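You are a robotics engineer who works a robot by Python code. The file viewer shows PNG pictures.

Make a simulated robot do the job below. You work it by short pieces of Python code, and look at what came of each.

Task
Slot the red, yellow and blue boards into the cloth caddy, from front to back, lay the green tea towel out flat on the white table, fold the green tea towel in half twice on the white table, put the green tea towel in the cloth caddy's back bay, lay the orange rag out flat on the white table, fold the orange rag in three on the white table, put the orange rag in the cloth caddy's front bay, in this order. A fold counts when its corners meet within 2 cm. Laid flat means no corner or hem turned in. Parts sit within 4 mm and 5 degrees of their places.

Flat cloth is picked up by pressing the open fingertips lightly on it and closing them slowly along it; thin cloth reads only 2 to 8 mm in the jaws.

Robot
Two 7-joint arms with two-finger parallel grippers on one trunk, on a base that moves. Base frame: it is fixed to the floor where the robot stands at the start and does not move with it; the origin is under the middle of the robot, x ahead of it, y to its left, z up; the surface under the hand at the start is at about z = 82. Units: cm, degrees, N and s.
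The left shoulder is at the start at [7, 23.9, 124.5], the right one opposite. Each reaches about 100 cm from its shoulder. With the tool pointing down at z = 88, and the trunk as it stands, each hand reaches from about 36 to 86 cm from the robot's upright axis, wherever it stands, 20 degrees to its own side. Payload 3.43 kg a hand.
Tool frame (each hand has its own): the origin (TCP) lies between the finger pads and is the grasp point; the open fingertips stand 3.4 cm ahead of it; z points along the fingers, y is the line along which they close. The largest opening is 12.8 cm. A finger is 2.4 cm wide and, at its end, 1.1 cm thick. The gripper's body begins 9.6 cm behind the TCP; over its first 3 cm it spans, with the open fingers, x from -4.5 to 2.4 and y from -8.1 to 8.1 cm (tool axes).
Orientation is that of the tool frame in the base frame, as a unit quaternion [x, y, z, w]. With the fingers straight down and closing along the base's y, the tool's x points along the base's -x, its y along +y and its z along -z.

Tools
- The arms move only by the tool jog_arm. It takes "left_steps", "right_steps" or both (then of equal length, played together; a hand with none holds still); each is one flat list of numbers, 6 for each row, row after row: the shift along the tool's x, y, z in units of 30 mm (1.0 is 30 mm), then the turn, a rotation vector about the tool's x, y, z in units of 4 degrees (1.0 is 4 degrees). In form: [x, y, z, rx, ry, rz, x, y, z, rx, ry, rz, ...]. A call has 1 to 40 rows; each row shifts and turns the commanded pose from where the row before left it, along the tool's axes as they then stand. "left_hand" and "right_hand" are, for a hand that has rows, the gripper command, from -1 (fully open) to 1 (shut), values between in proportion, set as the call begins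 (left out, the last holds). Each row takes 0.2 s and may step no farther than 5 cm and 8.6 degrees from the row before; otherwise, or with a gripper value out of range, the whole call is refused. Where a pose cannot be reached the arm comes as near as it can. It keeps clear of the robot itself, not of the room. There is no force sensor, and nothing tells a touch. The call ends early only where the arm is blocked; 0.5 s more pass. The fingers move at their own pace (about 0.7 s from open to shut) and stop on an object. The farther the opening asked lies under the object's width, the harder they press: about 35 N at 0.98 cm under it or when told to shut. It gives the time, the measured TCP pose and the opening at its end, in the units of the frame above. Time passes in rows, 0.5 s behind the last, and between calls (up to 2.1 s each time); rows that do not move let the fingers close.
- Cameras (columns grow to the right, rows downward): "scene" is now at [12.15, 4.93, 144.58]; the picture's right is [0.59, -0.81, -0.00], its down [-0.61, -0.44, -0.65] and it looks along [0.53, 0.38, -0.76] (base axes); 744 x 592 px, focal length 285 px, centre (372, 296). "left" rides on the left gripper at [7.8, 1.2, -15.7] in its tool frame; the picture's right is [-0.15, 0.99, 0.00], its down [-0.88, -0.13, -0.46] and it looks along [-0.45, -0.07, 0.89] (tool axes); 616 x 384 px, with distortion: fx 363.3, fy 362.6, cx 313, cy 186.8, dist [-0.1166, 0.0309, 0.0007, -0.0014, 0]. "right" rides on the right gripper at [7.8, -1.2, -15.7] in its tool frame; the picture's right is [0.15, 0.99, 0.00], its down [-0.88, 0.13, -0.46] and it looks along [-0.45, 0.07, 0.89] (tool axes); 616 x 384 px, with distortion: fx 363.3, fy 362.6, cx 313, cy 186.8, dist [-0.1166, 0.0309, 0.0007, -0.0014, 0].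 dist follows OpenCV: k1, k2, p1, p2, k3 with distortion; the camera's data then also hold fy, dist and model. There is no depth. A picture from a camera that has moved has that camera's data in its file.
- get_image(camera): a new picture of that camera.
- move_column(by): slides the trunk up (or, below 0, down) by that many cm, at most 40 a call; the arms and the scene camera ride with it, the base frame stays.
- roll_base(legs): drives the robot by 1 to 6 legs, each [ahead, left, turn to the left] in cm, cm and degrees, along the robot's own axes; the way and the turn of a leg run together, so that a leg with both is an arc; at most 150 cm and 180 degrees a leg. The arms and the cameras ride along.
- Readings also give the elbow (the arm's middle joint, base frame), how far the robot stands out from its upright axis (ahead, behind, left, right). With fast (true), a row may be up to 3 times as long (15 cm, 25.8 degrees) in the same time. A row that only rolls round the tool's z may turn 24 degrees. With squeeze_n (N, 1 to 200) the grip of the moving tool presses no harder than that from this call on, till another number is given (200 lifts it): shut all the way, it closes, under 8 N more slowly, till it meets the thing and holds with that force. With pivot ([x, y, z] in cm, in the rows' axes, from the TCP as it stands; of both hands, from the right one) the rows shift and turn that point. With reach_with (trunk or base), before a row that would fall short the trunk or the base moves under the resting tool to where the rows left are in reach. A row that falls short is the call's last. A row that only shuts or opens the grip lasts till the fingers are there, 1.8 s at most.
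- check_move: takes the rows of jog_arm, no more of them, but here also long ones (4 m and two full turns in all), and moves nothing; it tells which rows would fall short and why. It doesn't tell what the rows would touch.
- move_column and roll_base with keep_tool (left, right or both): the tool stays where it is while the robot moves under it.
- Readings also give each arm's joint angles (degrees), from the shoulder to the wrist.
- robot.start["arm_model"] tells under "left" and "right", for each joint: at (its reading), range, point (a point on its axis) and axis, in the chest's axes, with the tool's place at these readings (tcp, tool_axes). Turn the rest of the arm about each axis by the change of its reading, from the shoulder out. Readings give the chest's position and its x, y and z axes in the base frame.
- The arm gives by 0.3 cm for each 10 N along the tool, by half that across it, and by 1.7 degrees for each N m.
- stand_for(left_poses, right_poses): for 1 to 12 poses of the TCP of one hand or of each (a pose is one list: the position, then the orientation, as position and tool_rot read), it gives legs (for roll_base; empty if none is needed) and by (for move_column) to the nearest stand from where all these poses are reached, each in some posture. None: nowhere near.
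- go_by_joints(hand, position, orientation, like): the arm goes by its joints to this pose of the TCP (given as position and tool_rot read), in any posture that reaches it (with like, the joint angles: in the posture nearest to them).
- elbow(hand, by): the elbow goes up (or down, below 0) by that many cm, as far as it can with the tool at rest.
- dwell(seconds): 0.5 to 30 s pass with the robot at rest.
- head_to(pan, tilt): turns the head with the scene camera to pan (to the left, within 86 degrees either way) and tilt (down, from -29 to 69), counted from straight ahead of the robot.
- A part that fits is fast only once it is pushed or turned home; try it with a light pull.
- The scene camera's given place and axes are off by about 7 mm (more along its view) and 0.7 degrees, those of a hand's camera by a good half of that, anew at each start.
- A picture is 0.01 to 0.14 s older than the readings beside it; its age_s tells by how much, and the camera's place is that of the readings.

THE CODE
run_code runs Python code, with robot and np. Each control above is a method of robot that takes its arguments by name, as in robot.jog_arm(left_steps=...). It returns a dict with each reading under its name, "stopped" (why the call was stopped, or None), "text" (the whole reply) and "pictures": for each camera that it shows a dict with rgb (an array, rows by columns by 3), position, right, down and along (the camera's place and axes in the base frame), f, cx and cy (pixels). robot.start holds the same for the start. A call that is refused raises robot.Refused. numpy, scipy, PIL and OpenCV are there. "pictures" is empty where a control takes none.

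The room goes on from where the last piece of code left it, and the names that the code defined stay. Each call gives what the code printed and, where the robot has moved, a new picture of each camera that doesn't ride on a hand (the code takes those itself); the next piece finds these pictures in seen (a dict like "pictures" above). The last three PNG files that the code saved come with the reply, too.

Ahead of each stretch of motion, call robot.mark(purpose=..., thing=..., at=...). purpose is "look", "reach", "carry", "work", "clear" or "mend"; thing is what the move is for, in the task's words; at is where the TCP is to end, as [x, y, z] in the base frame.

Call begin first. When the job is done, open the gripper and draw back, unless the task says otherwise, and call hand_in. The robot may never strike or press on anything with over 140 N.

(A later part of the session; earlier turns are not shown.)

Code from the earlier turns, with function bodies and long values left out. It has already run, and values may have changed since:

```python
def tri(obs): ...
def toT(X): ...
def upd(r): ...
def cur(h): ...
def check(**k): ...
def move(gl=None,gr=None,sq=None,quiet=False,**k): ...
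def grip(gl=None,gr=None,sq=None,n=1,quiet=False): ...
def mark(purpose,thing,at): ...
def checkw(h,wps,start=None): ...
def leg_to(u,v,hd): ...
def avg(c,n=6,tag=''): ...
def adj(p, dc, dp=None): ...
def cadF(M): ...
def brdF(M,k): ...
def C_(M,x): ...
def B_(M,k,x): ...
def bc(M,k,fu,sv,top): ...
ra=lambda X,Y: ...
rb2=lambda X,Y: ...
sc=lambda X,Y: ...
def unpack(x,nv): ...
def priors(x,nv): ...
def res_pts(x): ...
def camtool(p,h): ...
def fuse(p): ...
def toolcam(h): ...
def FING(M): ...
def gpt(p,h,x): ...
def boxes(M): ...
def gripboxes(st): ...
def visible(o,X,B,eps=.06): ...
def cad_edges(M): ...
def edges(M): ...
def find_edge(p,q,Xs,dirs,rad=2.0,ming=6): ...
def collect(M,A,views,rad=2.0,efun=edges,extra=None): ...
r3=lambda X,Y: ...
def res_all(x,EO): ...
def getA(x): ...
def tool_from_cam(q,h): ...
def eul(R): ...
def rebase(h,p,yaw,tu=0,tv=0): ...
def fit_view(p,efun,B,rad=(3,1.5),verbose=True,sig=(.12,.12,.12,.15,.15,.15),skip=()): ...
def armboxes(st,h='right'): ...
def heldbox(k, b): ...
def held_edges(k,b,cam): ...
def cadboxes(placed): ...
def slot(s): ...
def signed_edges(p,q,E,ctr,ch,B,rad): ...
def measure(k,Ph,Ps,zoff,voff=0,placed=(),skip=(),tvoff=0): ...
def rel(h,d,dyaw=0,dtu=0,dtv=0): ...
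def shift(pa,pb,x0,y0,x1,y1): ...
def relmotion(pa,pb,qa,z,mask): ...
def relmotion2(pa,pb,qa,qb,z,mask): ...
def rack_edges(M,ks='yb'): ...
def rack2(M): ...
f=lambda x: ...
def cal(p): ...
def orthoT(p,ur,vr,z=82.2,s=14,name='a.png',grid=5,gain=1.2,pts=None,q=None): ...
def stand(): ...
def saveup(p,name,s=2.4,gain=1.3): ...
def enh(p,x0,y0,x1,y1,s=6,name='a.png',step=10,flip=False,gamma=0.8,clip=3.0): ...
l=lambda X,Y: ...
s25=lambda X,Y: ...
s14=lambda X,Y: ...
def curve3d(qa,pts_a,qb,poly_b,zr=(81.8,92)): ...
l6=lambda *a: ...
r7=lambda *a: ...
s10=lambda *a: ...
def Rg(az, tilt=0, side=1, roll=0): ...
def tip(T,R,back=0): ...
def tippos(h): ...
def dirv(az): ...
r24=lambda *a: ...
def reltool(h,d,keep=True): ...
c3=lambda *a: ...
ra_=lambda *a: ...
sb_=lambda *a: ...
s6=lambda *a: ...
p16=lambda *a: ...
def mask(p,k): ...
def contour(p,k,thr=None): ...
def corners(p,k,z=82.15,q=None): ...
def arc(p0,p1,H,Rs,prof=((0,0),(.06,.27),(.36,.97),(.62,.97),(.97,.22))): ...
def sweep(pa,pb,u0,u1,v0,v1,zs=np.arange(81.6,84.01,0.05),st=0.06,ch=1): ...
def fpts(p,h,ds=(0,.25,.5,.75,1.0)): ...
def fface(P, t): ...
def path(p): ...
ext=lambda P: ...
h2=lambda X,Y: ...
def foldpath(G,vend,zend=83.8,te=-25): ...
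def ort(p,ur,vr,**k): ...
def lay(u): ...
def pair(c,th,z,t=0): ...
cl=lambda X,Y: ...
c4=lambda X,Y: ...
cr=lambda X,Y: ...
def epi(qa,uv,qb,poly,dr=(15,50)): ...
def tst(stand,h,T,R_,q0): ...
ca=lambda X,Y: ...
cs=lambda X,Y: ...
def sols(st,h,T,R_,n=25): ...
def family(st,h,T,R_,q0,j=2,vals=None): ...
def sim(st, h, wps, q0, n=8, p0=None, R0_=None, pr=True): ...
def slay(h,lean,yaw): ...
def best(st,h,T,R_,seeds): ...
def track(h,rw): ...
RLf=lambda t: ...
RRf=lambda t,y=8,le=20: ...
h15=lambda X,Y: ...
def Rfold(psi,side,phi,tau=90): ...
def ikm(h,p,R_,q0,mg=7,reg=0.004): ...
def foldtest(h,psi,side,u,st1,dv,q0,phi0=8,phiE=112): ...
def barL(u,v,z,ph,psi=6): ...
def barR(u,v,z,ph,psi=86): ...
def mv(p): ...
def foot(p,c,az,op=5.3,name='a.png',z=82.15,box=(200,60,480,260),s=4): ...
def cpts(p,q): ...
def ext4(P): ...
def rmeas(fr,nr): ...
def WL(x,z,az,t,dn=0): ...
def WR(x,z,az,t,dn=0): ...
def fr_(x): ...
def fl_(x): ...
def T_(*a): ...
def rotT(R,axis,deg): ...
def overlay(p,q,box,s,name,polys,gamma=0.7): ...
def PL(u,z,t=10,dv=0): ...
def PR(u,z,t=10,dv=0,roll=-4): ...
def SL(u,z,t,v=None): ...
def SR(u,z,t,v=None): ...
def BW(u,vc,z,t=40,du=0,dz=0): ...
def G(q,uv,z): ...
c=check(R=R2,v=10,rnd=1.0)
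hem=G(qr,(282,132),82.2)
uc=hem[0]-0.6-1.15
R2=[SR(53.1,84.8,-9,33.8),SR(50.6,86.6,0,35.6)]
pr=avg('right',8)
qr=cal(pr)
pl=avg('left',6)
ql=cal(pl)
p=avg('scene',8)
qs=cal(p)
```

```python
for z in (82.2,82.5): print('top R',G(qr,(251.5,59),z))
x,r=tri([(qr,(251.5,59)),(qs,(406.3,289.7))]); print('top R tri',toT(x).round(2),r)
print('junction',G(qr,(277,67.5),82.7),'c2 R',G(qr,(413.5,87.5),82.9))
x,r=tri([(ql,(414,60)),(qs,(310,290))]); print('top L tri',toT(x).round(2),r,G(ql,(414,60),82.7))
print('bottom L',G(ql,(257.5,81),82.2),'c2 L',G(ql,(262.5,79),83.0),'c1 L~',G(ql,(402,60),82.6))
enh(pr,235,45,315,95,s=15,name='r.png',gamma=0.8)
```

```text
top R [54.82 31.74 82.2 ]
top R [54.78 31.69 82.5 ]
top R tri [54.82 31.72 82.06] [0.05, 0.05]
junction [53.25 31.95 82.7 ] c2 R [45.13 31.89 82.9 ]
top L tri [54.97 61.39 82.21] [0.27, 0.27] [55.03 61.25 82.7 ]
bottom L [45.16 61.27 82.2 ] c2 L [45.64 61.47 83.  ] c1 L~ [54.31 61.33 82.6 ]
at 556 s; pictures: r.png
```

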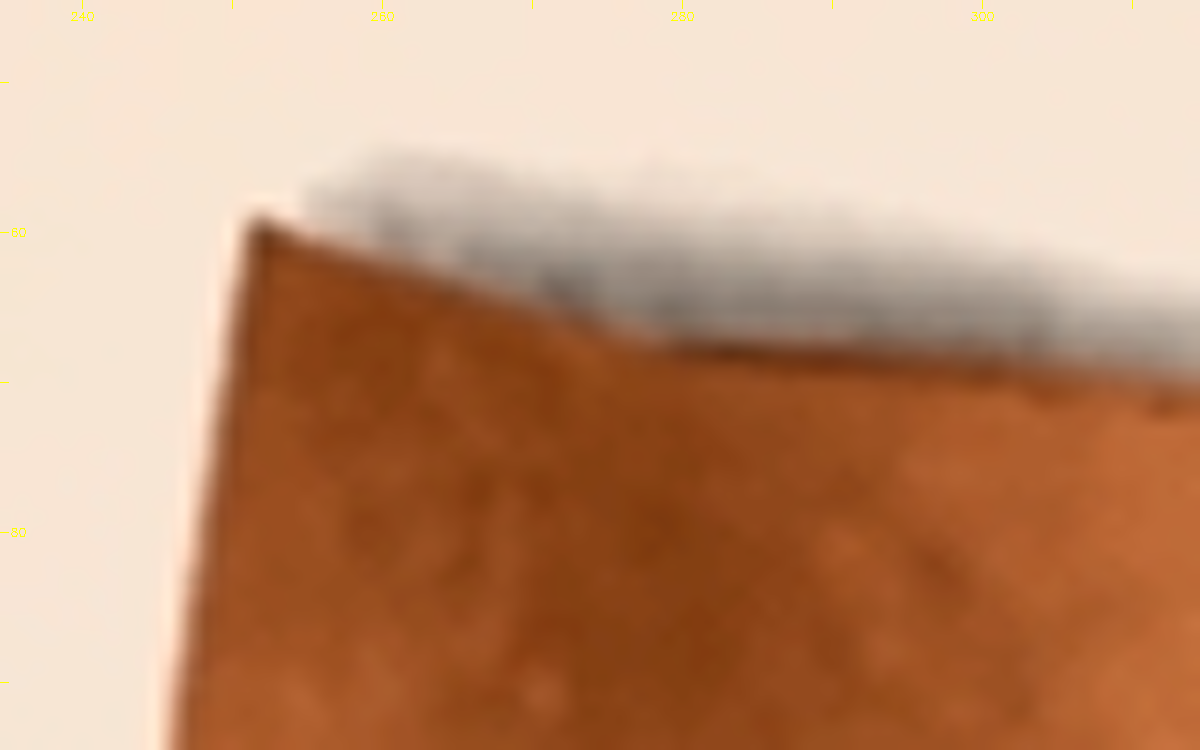

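```python
upd(robot.dwell(seconds=1.0))
mark('reach','orange rag',[50,46.6,85.5])
L1=[SL(50.0,84.2,0,57.5),SL(50.2,82.14,0,57.5)]; R1=[SR(50.4,84.2,0,35.7),SR(50.4,82.14,0,35.7)]
move(L=L1,R=R1,v=7,rnd=0.8,quiet=True); print(tippos('left'),tippos('right'))
mark('carry','orange rag',[44.3,46.6,85.5])
move(L=[rel('left',[-6.05,0,0])],R=[rel('right',[-5.75,0,0])],keep=True,v=6,acc=20)
print(tippos('left'),tippos('right'))
pr=avg('right',6); qr=cal(pr); enh(pr,200,60,460,200,s=5,name='r.png',gamma=0.7)
pl=avg('left',6); ql=cal(pl); enh(pl,190,60,450,200,s=5,name='l.png',gamma=0.7)
p=avg('scene',8); qs=cal(p); enh(p,285,285,430,345,s=9,name='s.png',gamma=0.8)
```

```text
[50.06 57.54 82.2 ] [50.53 35.6  82.33]
left T [44.01 57.68 85.65] yaw,tu,tv [-90.05   0.05  -0.41] grip 0.33 q [66.0, 31.8, -89.6, 98.5, 67.2, -80.9, -21.5] elb [ 28.36  87.2  115.95]
right T [44.96 35.61 85.64] yaw,tu,tv [90.44  0.05 -0.41] grip 2.34 q [64.2, 23.8, -86.3, 93.4, 65.5, -84.4, -20.6] elb [ 30.48   5.24 114.06]
t 560.3 base T [-13.21  43.44] -0.2 chest [-12.89  43.58 131.37] stopped None
[44.03 57.68 82.3 ] [44.99 35.62 82.29]
at 561 s; pictures: scene, r.png, l.png, s.png
```

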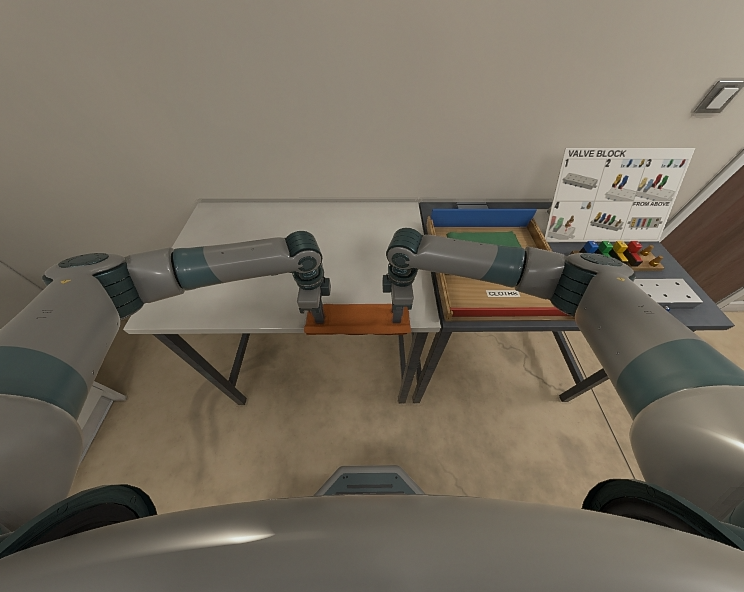

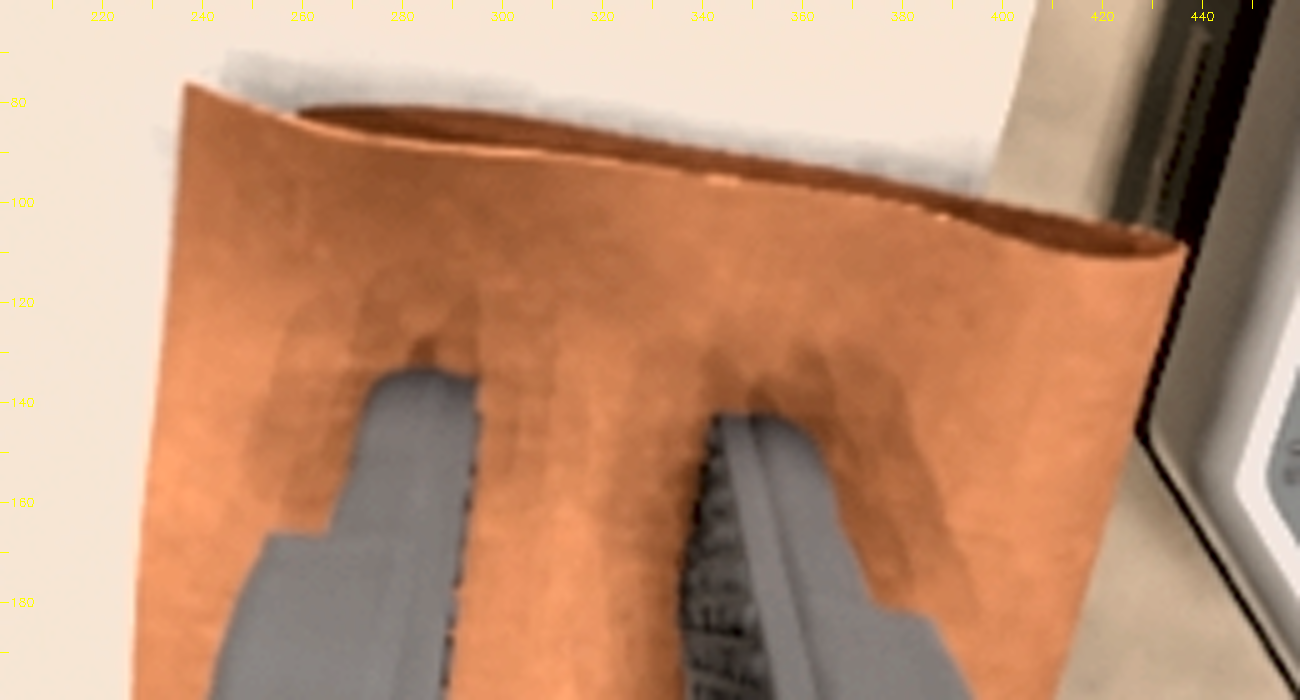

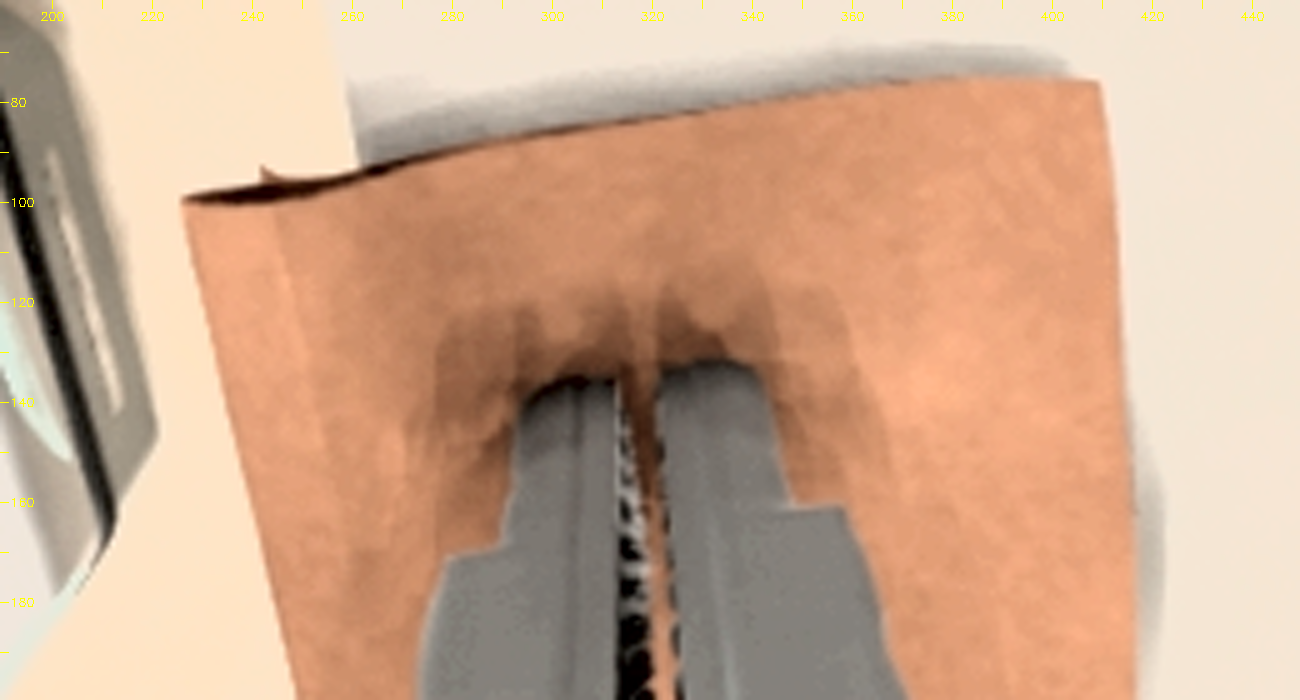

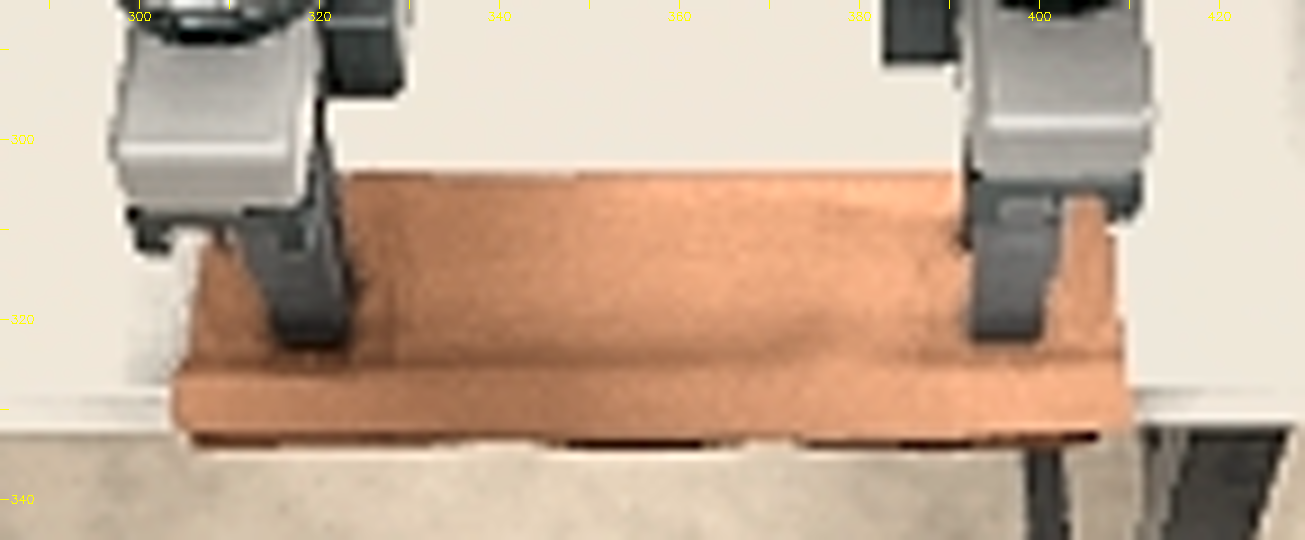

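```python
print('c2 R',G(qr,(437,108.5),82.6),'c2 L',G(ql,(225.5,99.5),82.6),'top R',G(qr,(236.5,76),82.2),'c1 R',G(qr,(257,82),82.5),'top L',G(ql,(409.5,76),82.6))
vL=59.8; vR=33.45
mark('reach','orange rag',[37.7,46.6,82.3])
move(L=[rel('left',[0,0,1.8])],R=[rel('right',[0,0,1.8])],keep=True,v=8,quiet=True)
L3=[SL(41.5,88.5,32,58.6),SL(35.8,86.5,76),SL(37.5,82.2,88)]; R3=[SR(42,88.5,32,34.5),SR(35.8,86.5,76),SR(37.5,82.2,88)]
c=check(L=L3,R=R3,v=20,rnd=3)
if 'short' not in c['text']:
    move(L=L3,R=R3,gl=6.2,gr=6.2,v=20,rnd=3)
    pr=avg('right',6); pl=avg('left',6); qr=cal(pr); ql=cal(pl); enh(pl,240,60,410,230,s=6,name='l.png',gamma=0.8); enh(pr,230,60,400,230,s=6,name='r.png',gamma=0.8)
    p=avg('scene',8); qs=cal(p); enh(p,285,285,430,345,s=9,name='s.png',gamma=0.8)
    print(tippos('left'),tippos('right'))
```

```text
c2 R [39.43 31.93 82.6 ] c2 L [39.67 61.58 82.6 ] top R [49.43 31.99 82.2 ] c1 R [48.37 32.07 82.5 ] top L [49.2  61.37 82.6 ]
15 rows: every row is in reach
left T [34.18 59.7  82.23] yaw,tu,tv [-89.71   0.16 -87.91] grip 6.22 q [36.3, 33.1, -114.1, 106.5, -59.9, -99.3, 26.1] elb [14.84 88.52 99.83]
right T [34.04 33.36 82.3 ] yaw,tu,tv [ 90.1   -0.46 -87.86] grip 6.24 q [33.3, 26.8, -109.7, 104.2, -60.1, -99.2, 20.5] elb [14.41  3.05 97.53]
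t 565.2 base T [-13.21  43.44] -0.2 chest [-13.06  43.81 131.25] stopped None
[37.53 59.71 82.11] [37.39 33.33 82.18]
at 565 s; pictures: scene, l.png, r.png, s.png
```

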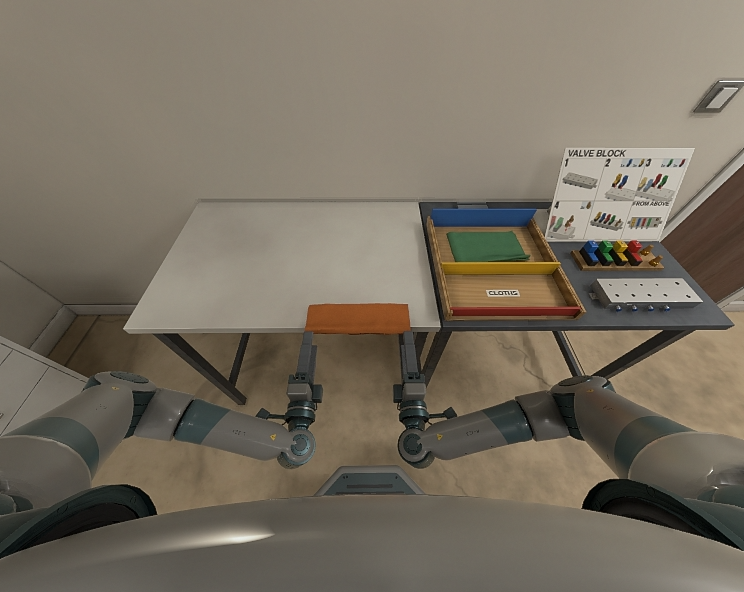

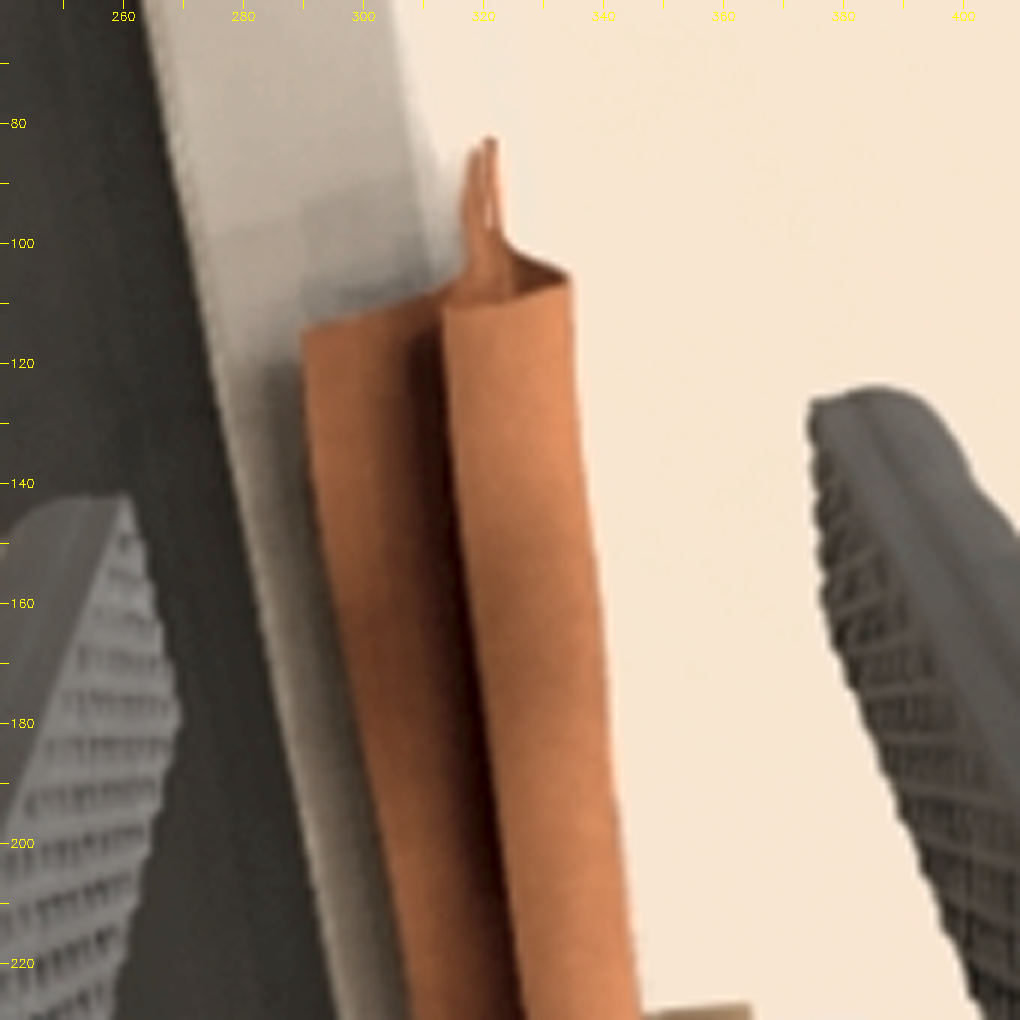

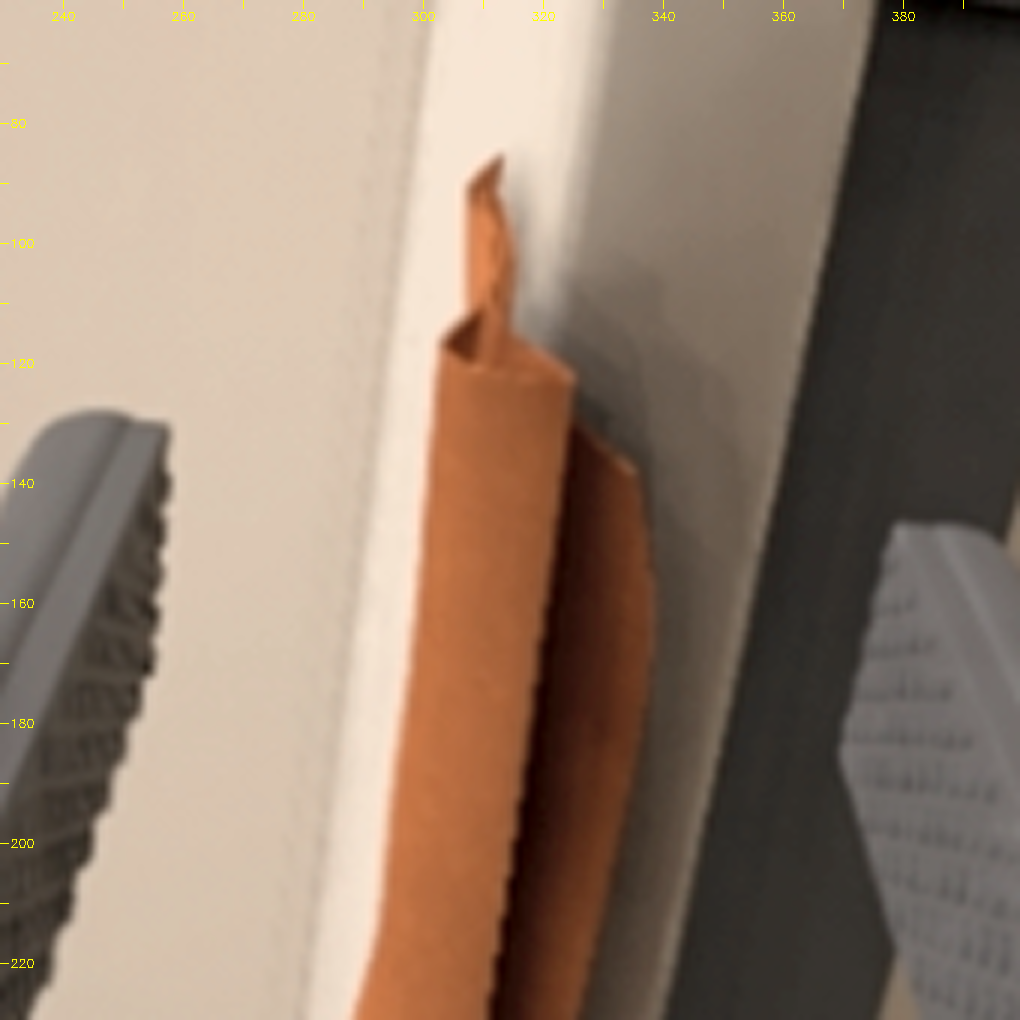

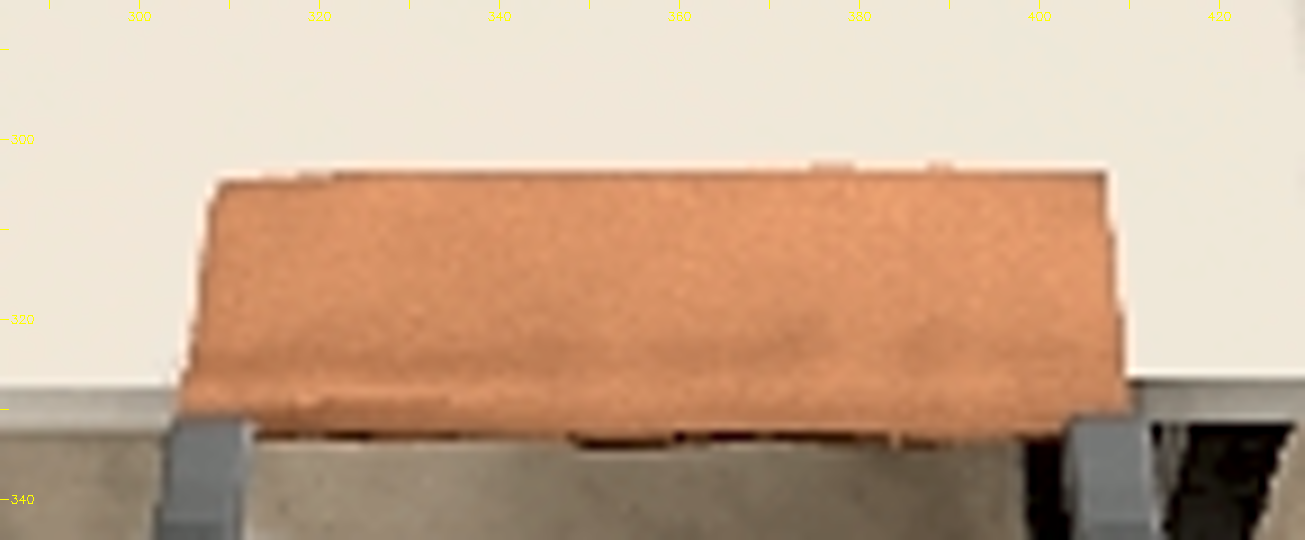

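```python
mark('reach','orange rag',[37.8,46.6,82.3])
vL=59.8; vR=33.55
move(L=[SL(41.2,82.2,88)],R=[SR(41.15,82.2,88)],gl=5.2,gr=5.2,v=7,quiet=True)
print(tippos('left'),tippos('right'))
grip(gl=1.5,gr=1.5,quiet=True)
pr=avg('right',6); pl=avg('left',6); qr=cal(pr); ql=cal(pl); enh(pl,260,80,380,220,s=8,name='l.png',gamma=0.7); enh(pr,260,80,380,220,s=8,name='r.png',gamma=0.7)
p=avg('scene',4); qs=cal(p); enh(p,285,285,430,345,s=9,name='s.png',gamma=0.8)
```

```text
[41.22 59.61 82.22] [41.16 33.66 81.88]
at 572 s; pictures: scene, l.png, r.png, s.png
```

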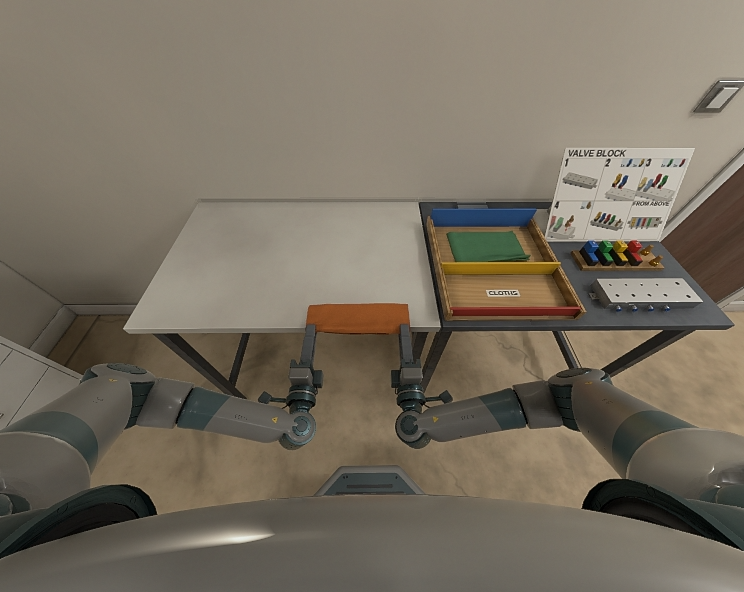

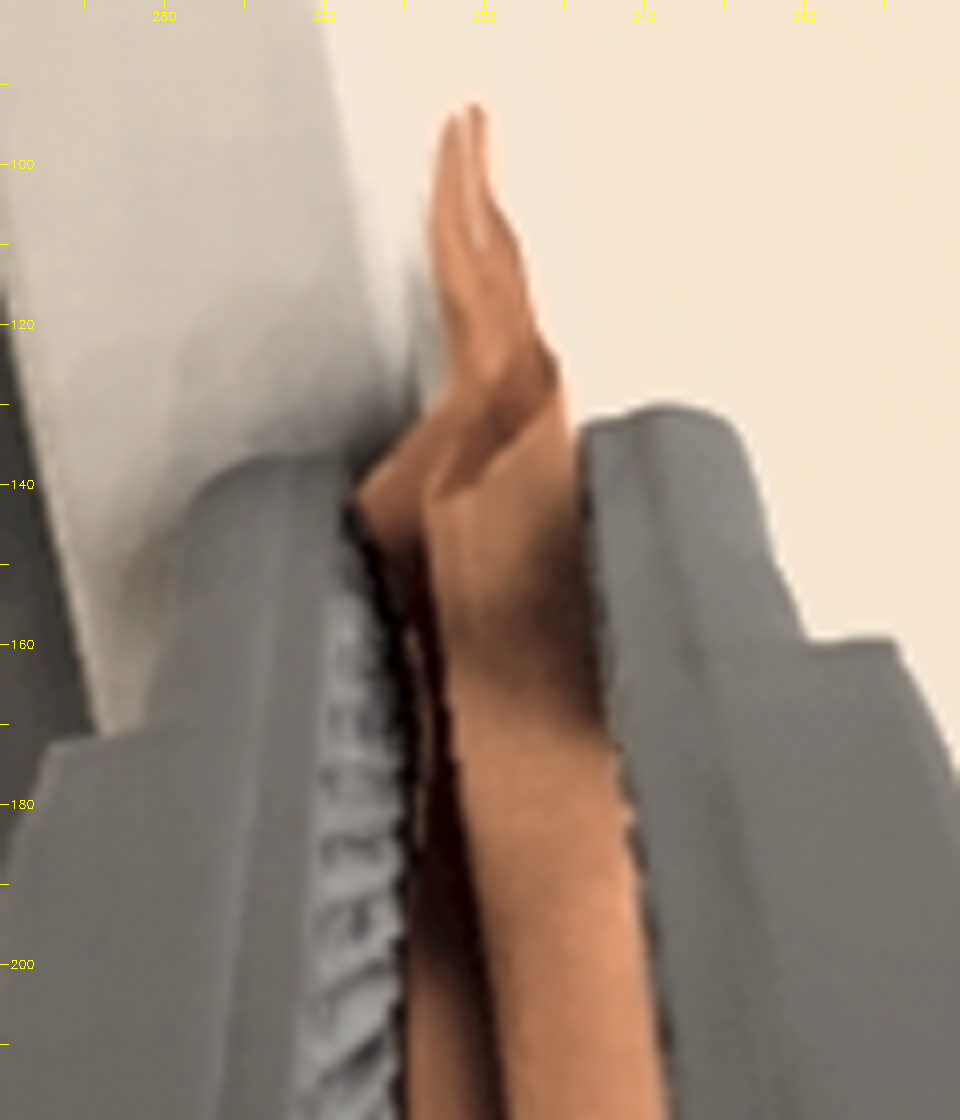

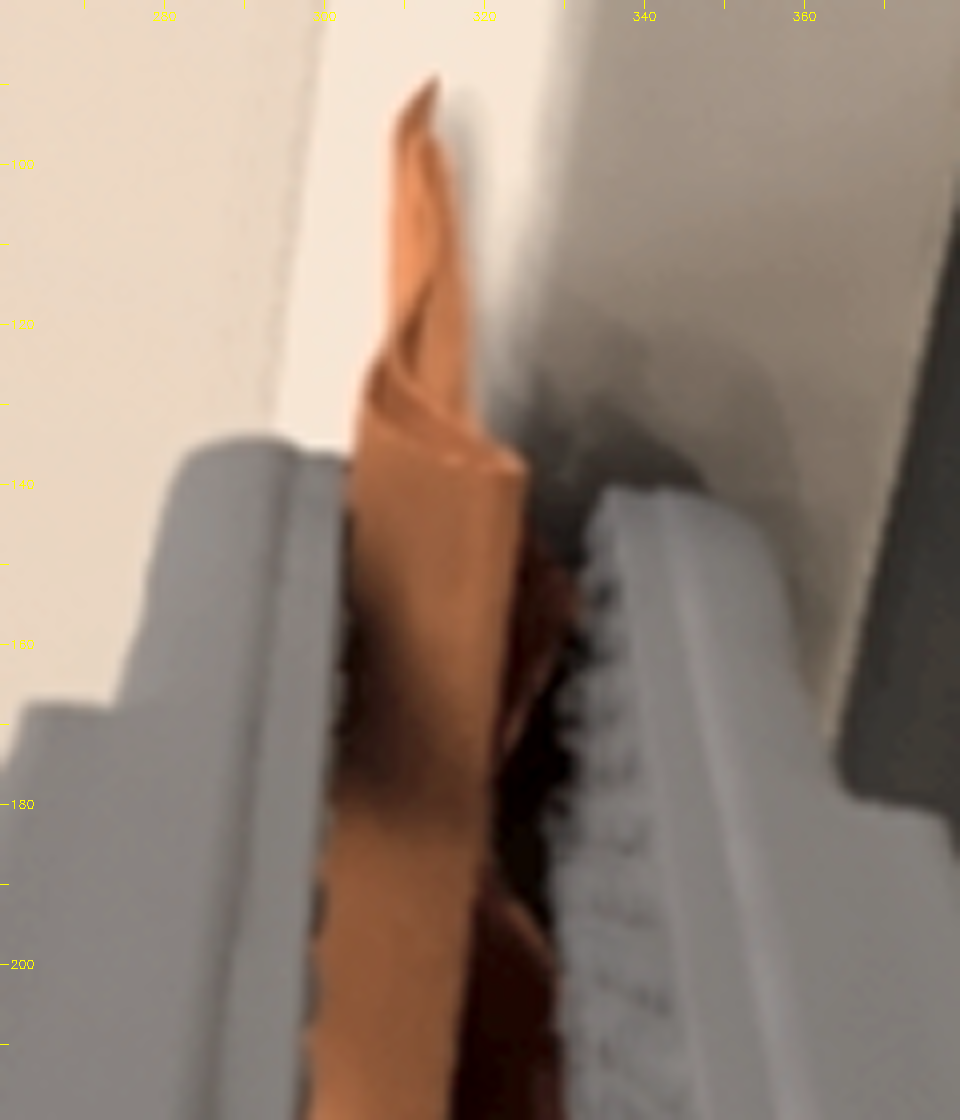

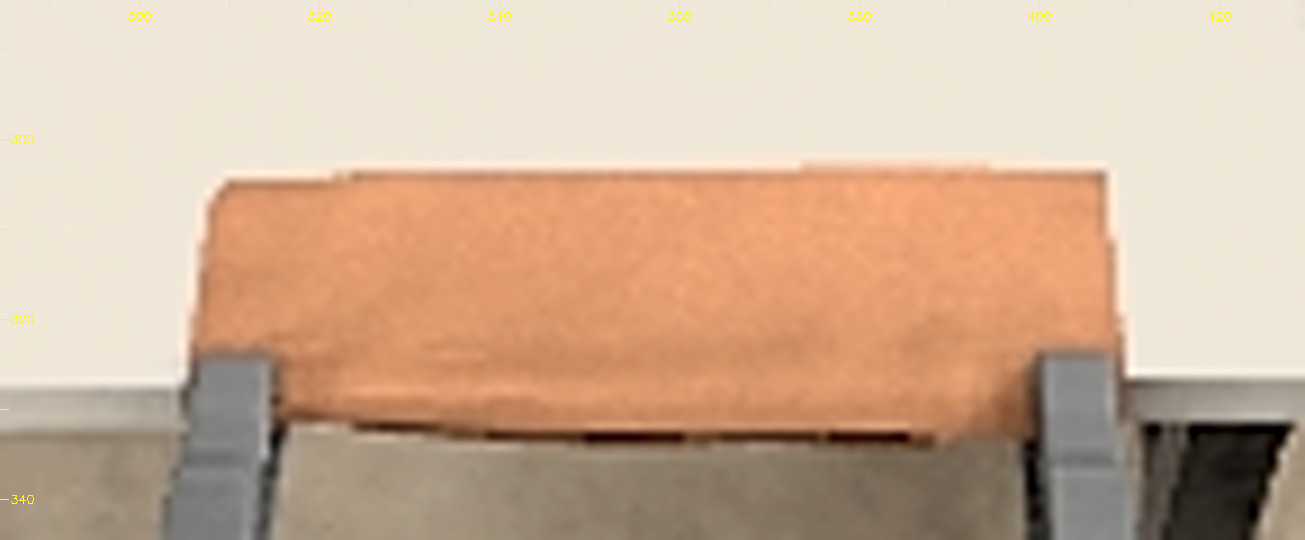

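```python
p=avg('scene',16); qs=cal(p)
for uv in ((317,331.2),(322,331.7),(340,333),(360,333.6),(385,333.8),(396,333.5)): print(G(qs,uv,82.1))
x,r=tri([(ql,(312.5,141.5)),(qs,(305.6,330))]); print('L end',toT(x).round(2),r)
x,r=tri([(qr,(325,138)),(qs,(409.6,332))]); print('R end',toT(x).round(2),r)
enh(p,295,310,335,345,s=26,name='s.png',gamma=0.9)
enh(p,385,310,425,345,s=26,name='s2.png',gamma=0.9)
```

```text
[40.07 57.95 82.1 ]
[39.9  56.54 82.1 ]
[39.44 51.49 82.1 ]
[39.2  45.91 82.1 ]
[39.08 38.94 82.1 ]
[39.14 35.87 82.1 ]
L end [40.37 60.97 82.05] [0.24, 0.24]
R end [39.72 31.96 81.89] [0.02, 0.02]
at 572 s; pictures: s.png, s2.png
```

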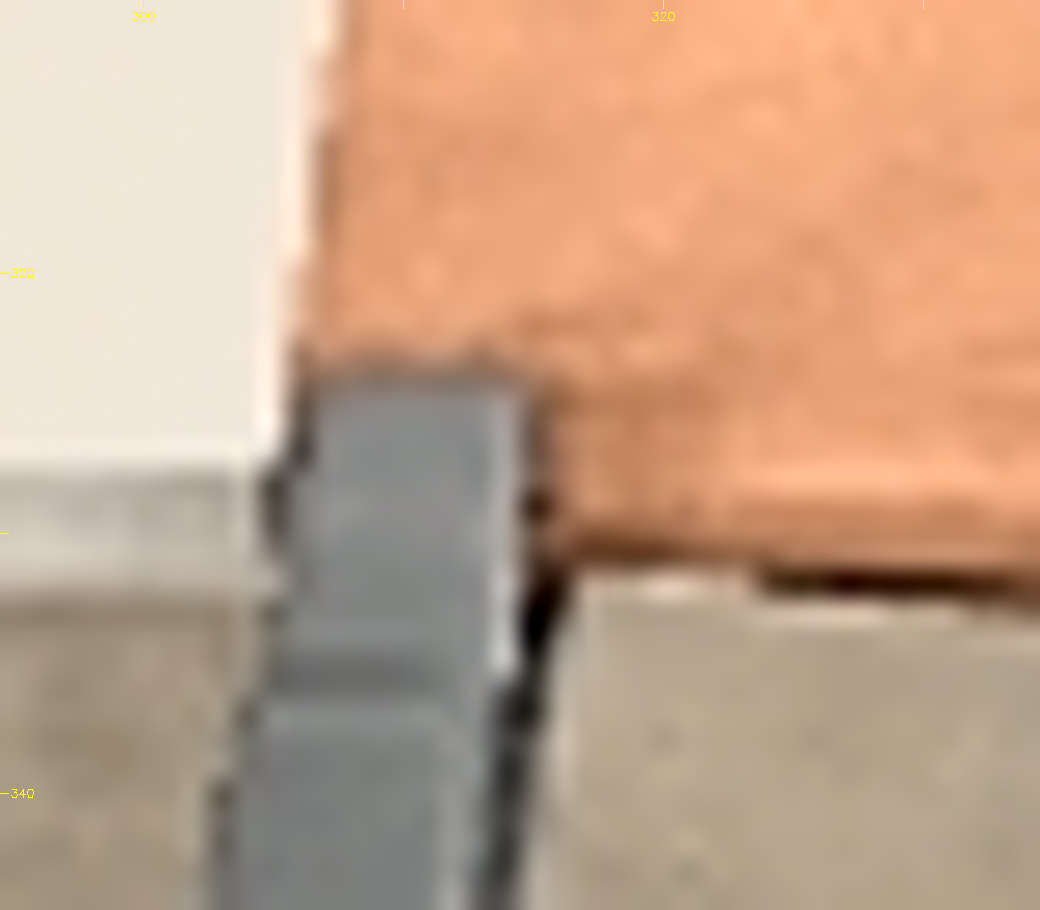

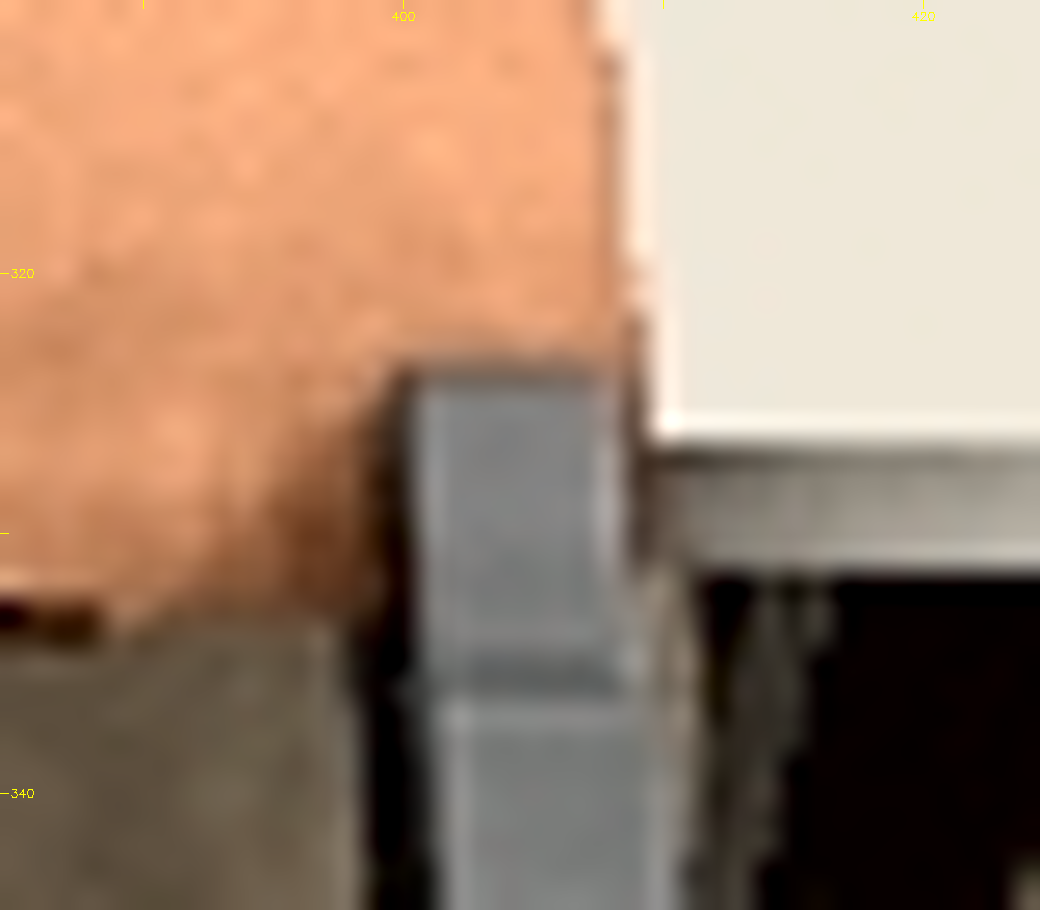

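```python
mark('reach','orange rag',[37.8,46.6,82.5])
move(L=[SL(40.35,82.4,88,59.85)],R=[SR(40.7,82.35,88,33.5)],v=3,quiet=True)
move(L=[SL(41.25,82.4,88,59.75)],R=[SR(41.2,82.35,88,33.5)],v=3,keep=True,quiet=True)
print(tippos('left'),tippos('right'))
pr=avg('right',6); pl=avg('left',6); qr=cal(pr); ql=cal(pl); enh(pl,260,80,380,220,s=8,name='l.png',gamma=0.7); enh(pr,260,80,380,220,s=8,name='r.png',gamma=0.6)
p=avg('scene',8); qs=cal(p); enh(p,285,285,430,345,s=9,name='s.png',gamma=0.8)
```

```text
[41.15 59.95 82.38] [41.21 33.78 82.52]
at 574 s; pictures: scene, l.png, r.png, s.png
```

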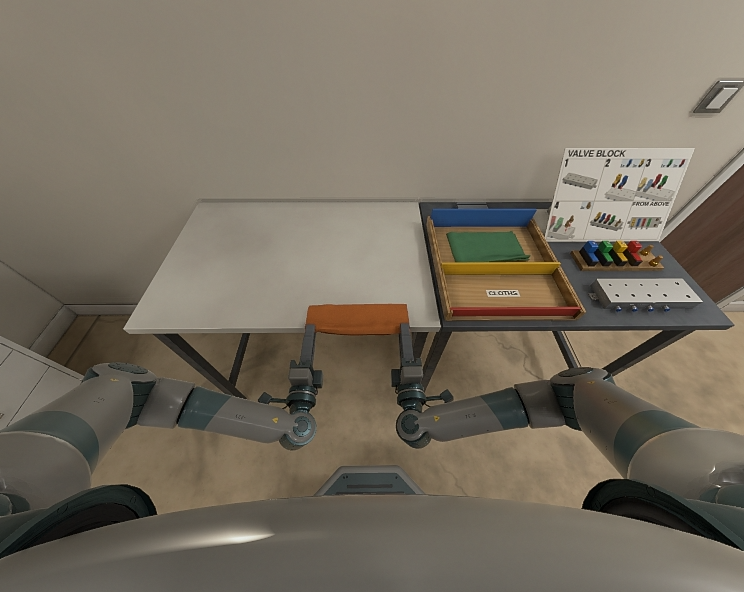

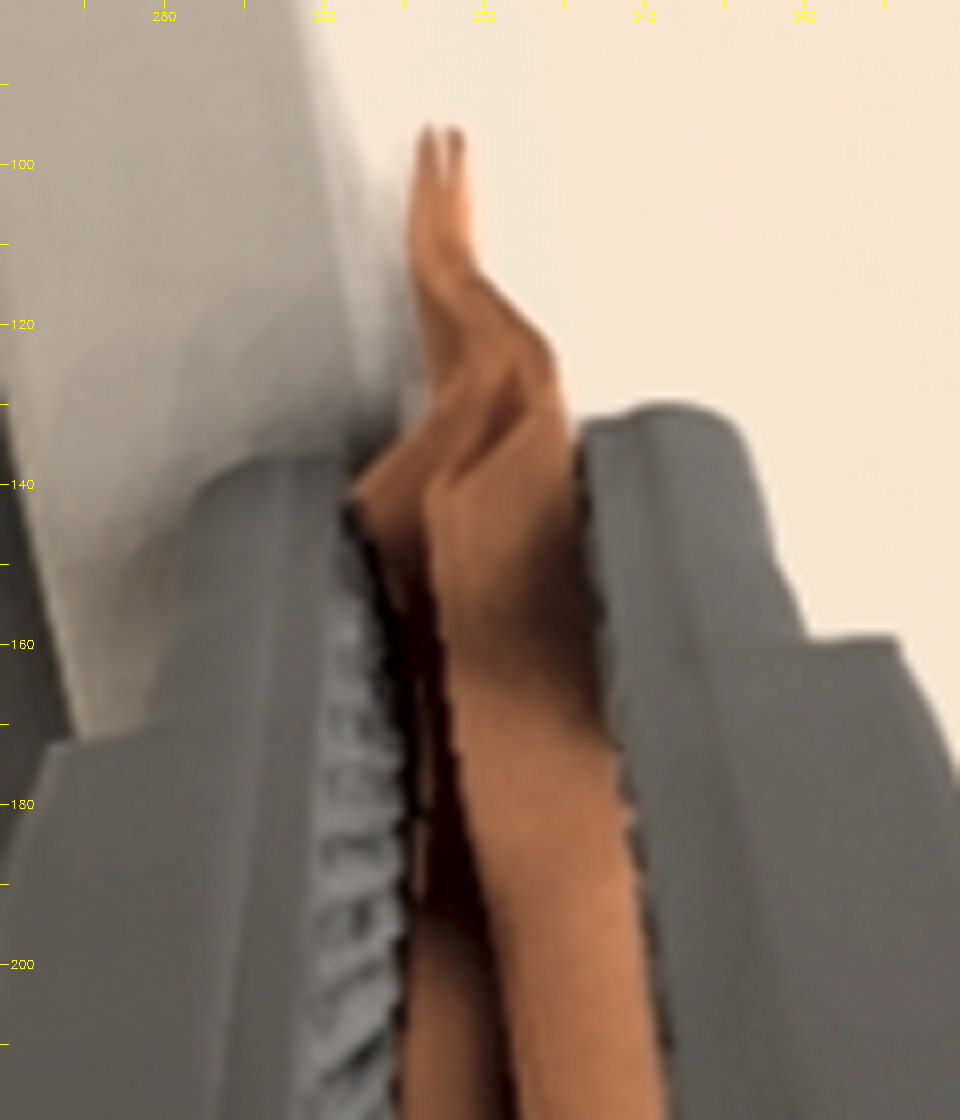

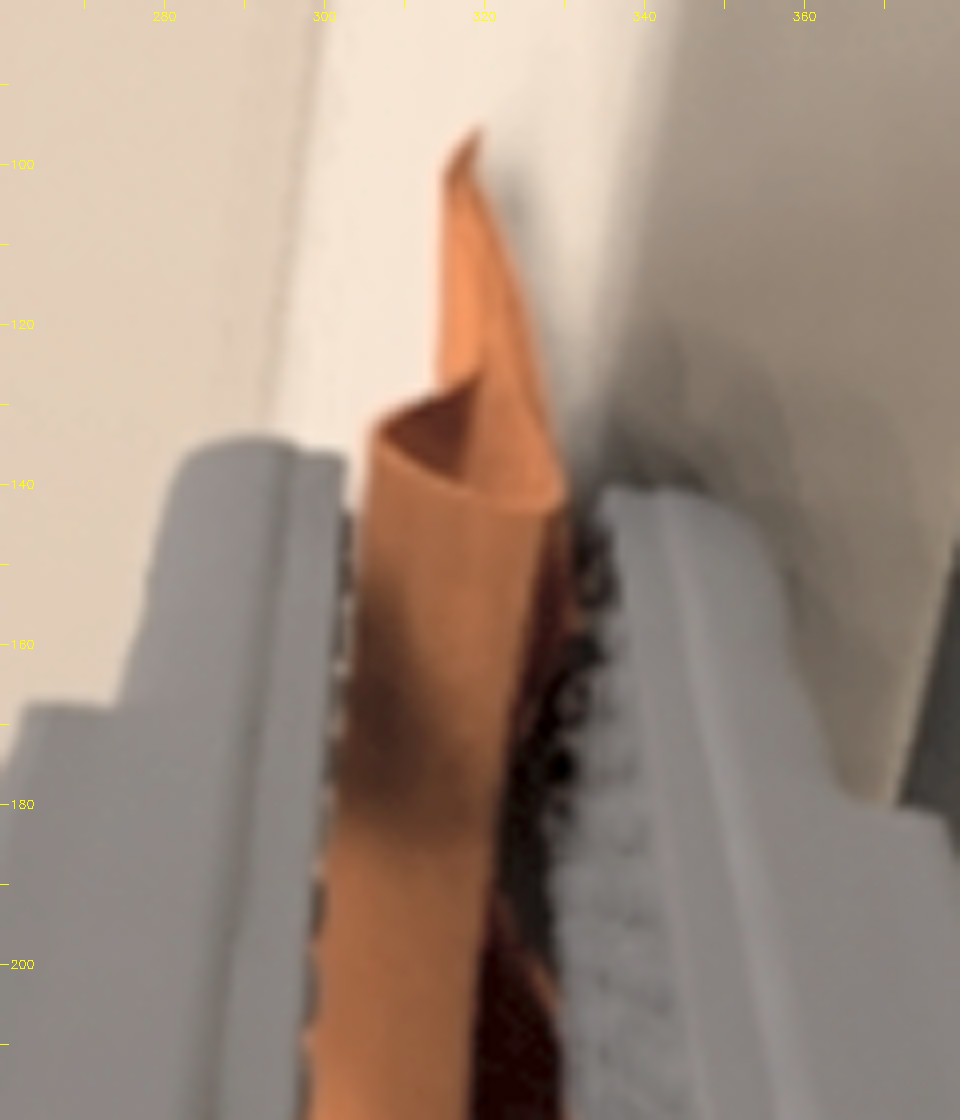

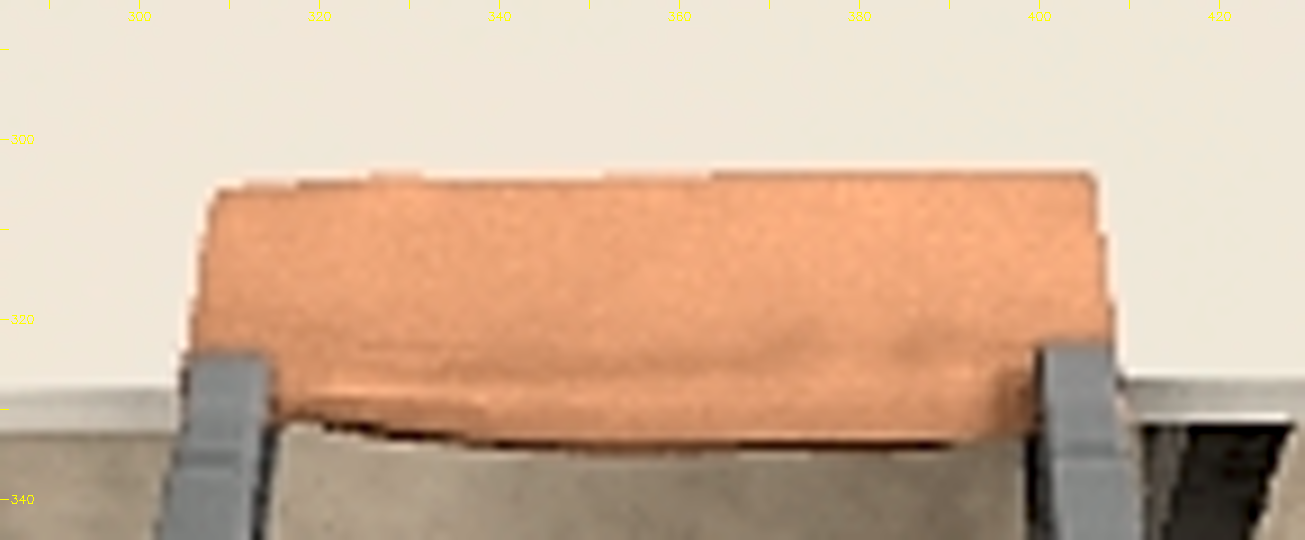

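```python
move(L=[SL(40.1,82.75,88,60.0)],v=3,quiet=True)
move(L=[SL(40.15,83.15,88,59.9),SL(41.2,83.15,88,59.8)],gl=2.2,v=2.5,keep=True,quiet=True,rnd=0.1)
print(tippos('left'),tippos('right'))
pl=avg('left',6); ql=cal(pl); enh(pl,260,80,380,220,s=8,name='l.png',gamma=0.7)
p=avg('scene',8); qs=cal(p); enh(p,285,285,430,345,s=9,name='s.png',gamma=0.8)
```

```text
[41.22 59.63 83.08] [41.22 33.78 82.52]
at 576 s; pictures: scene, l.png, s.png
```

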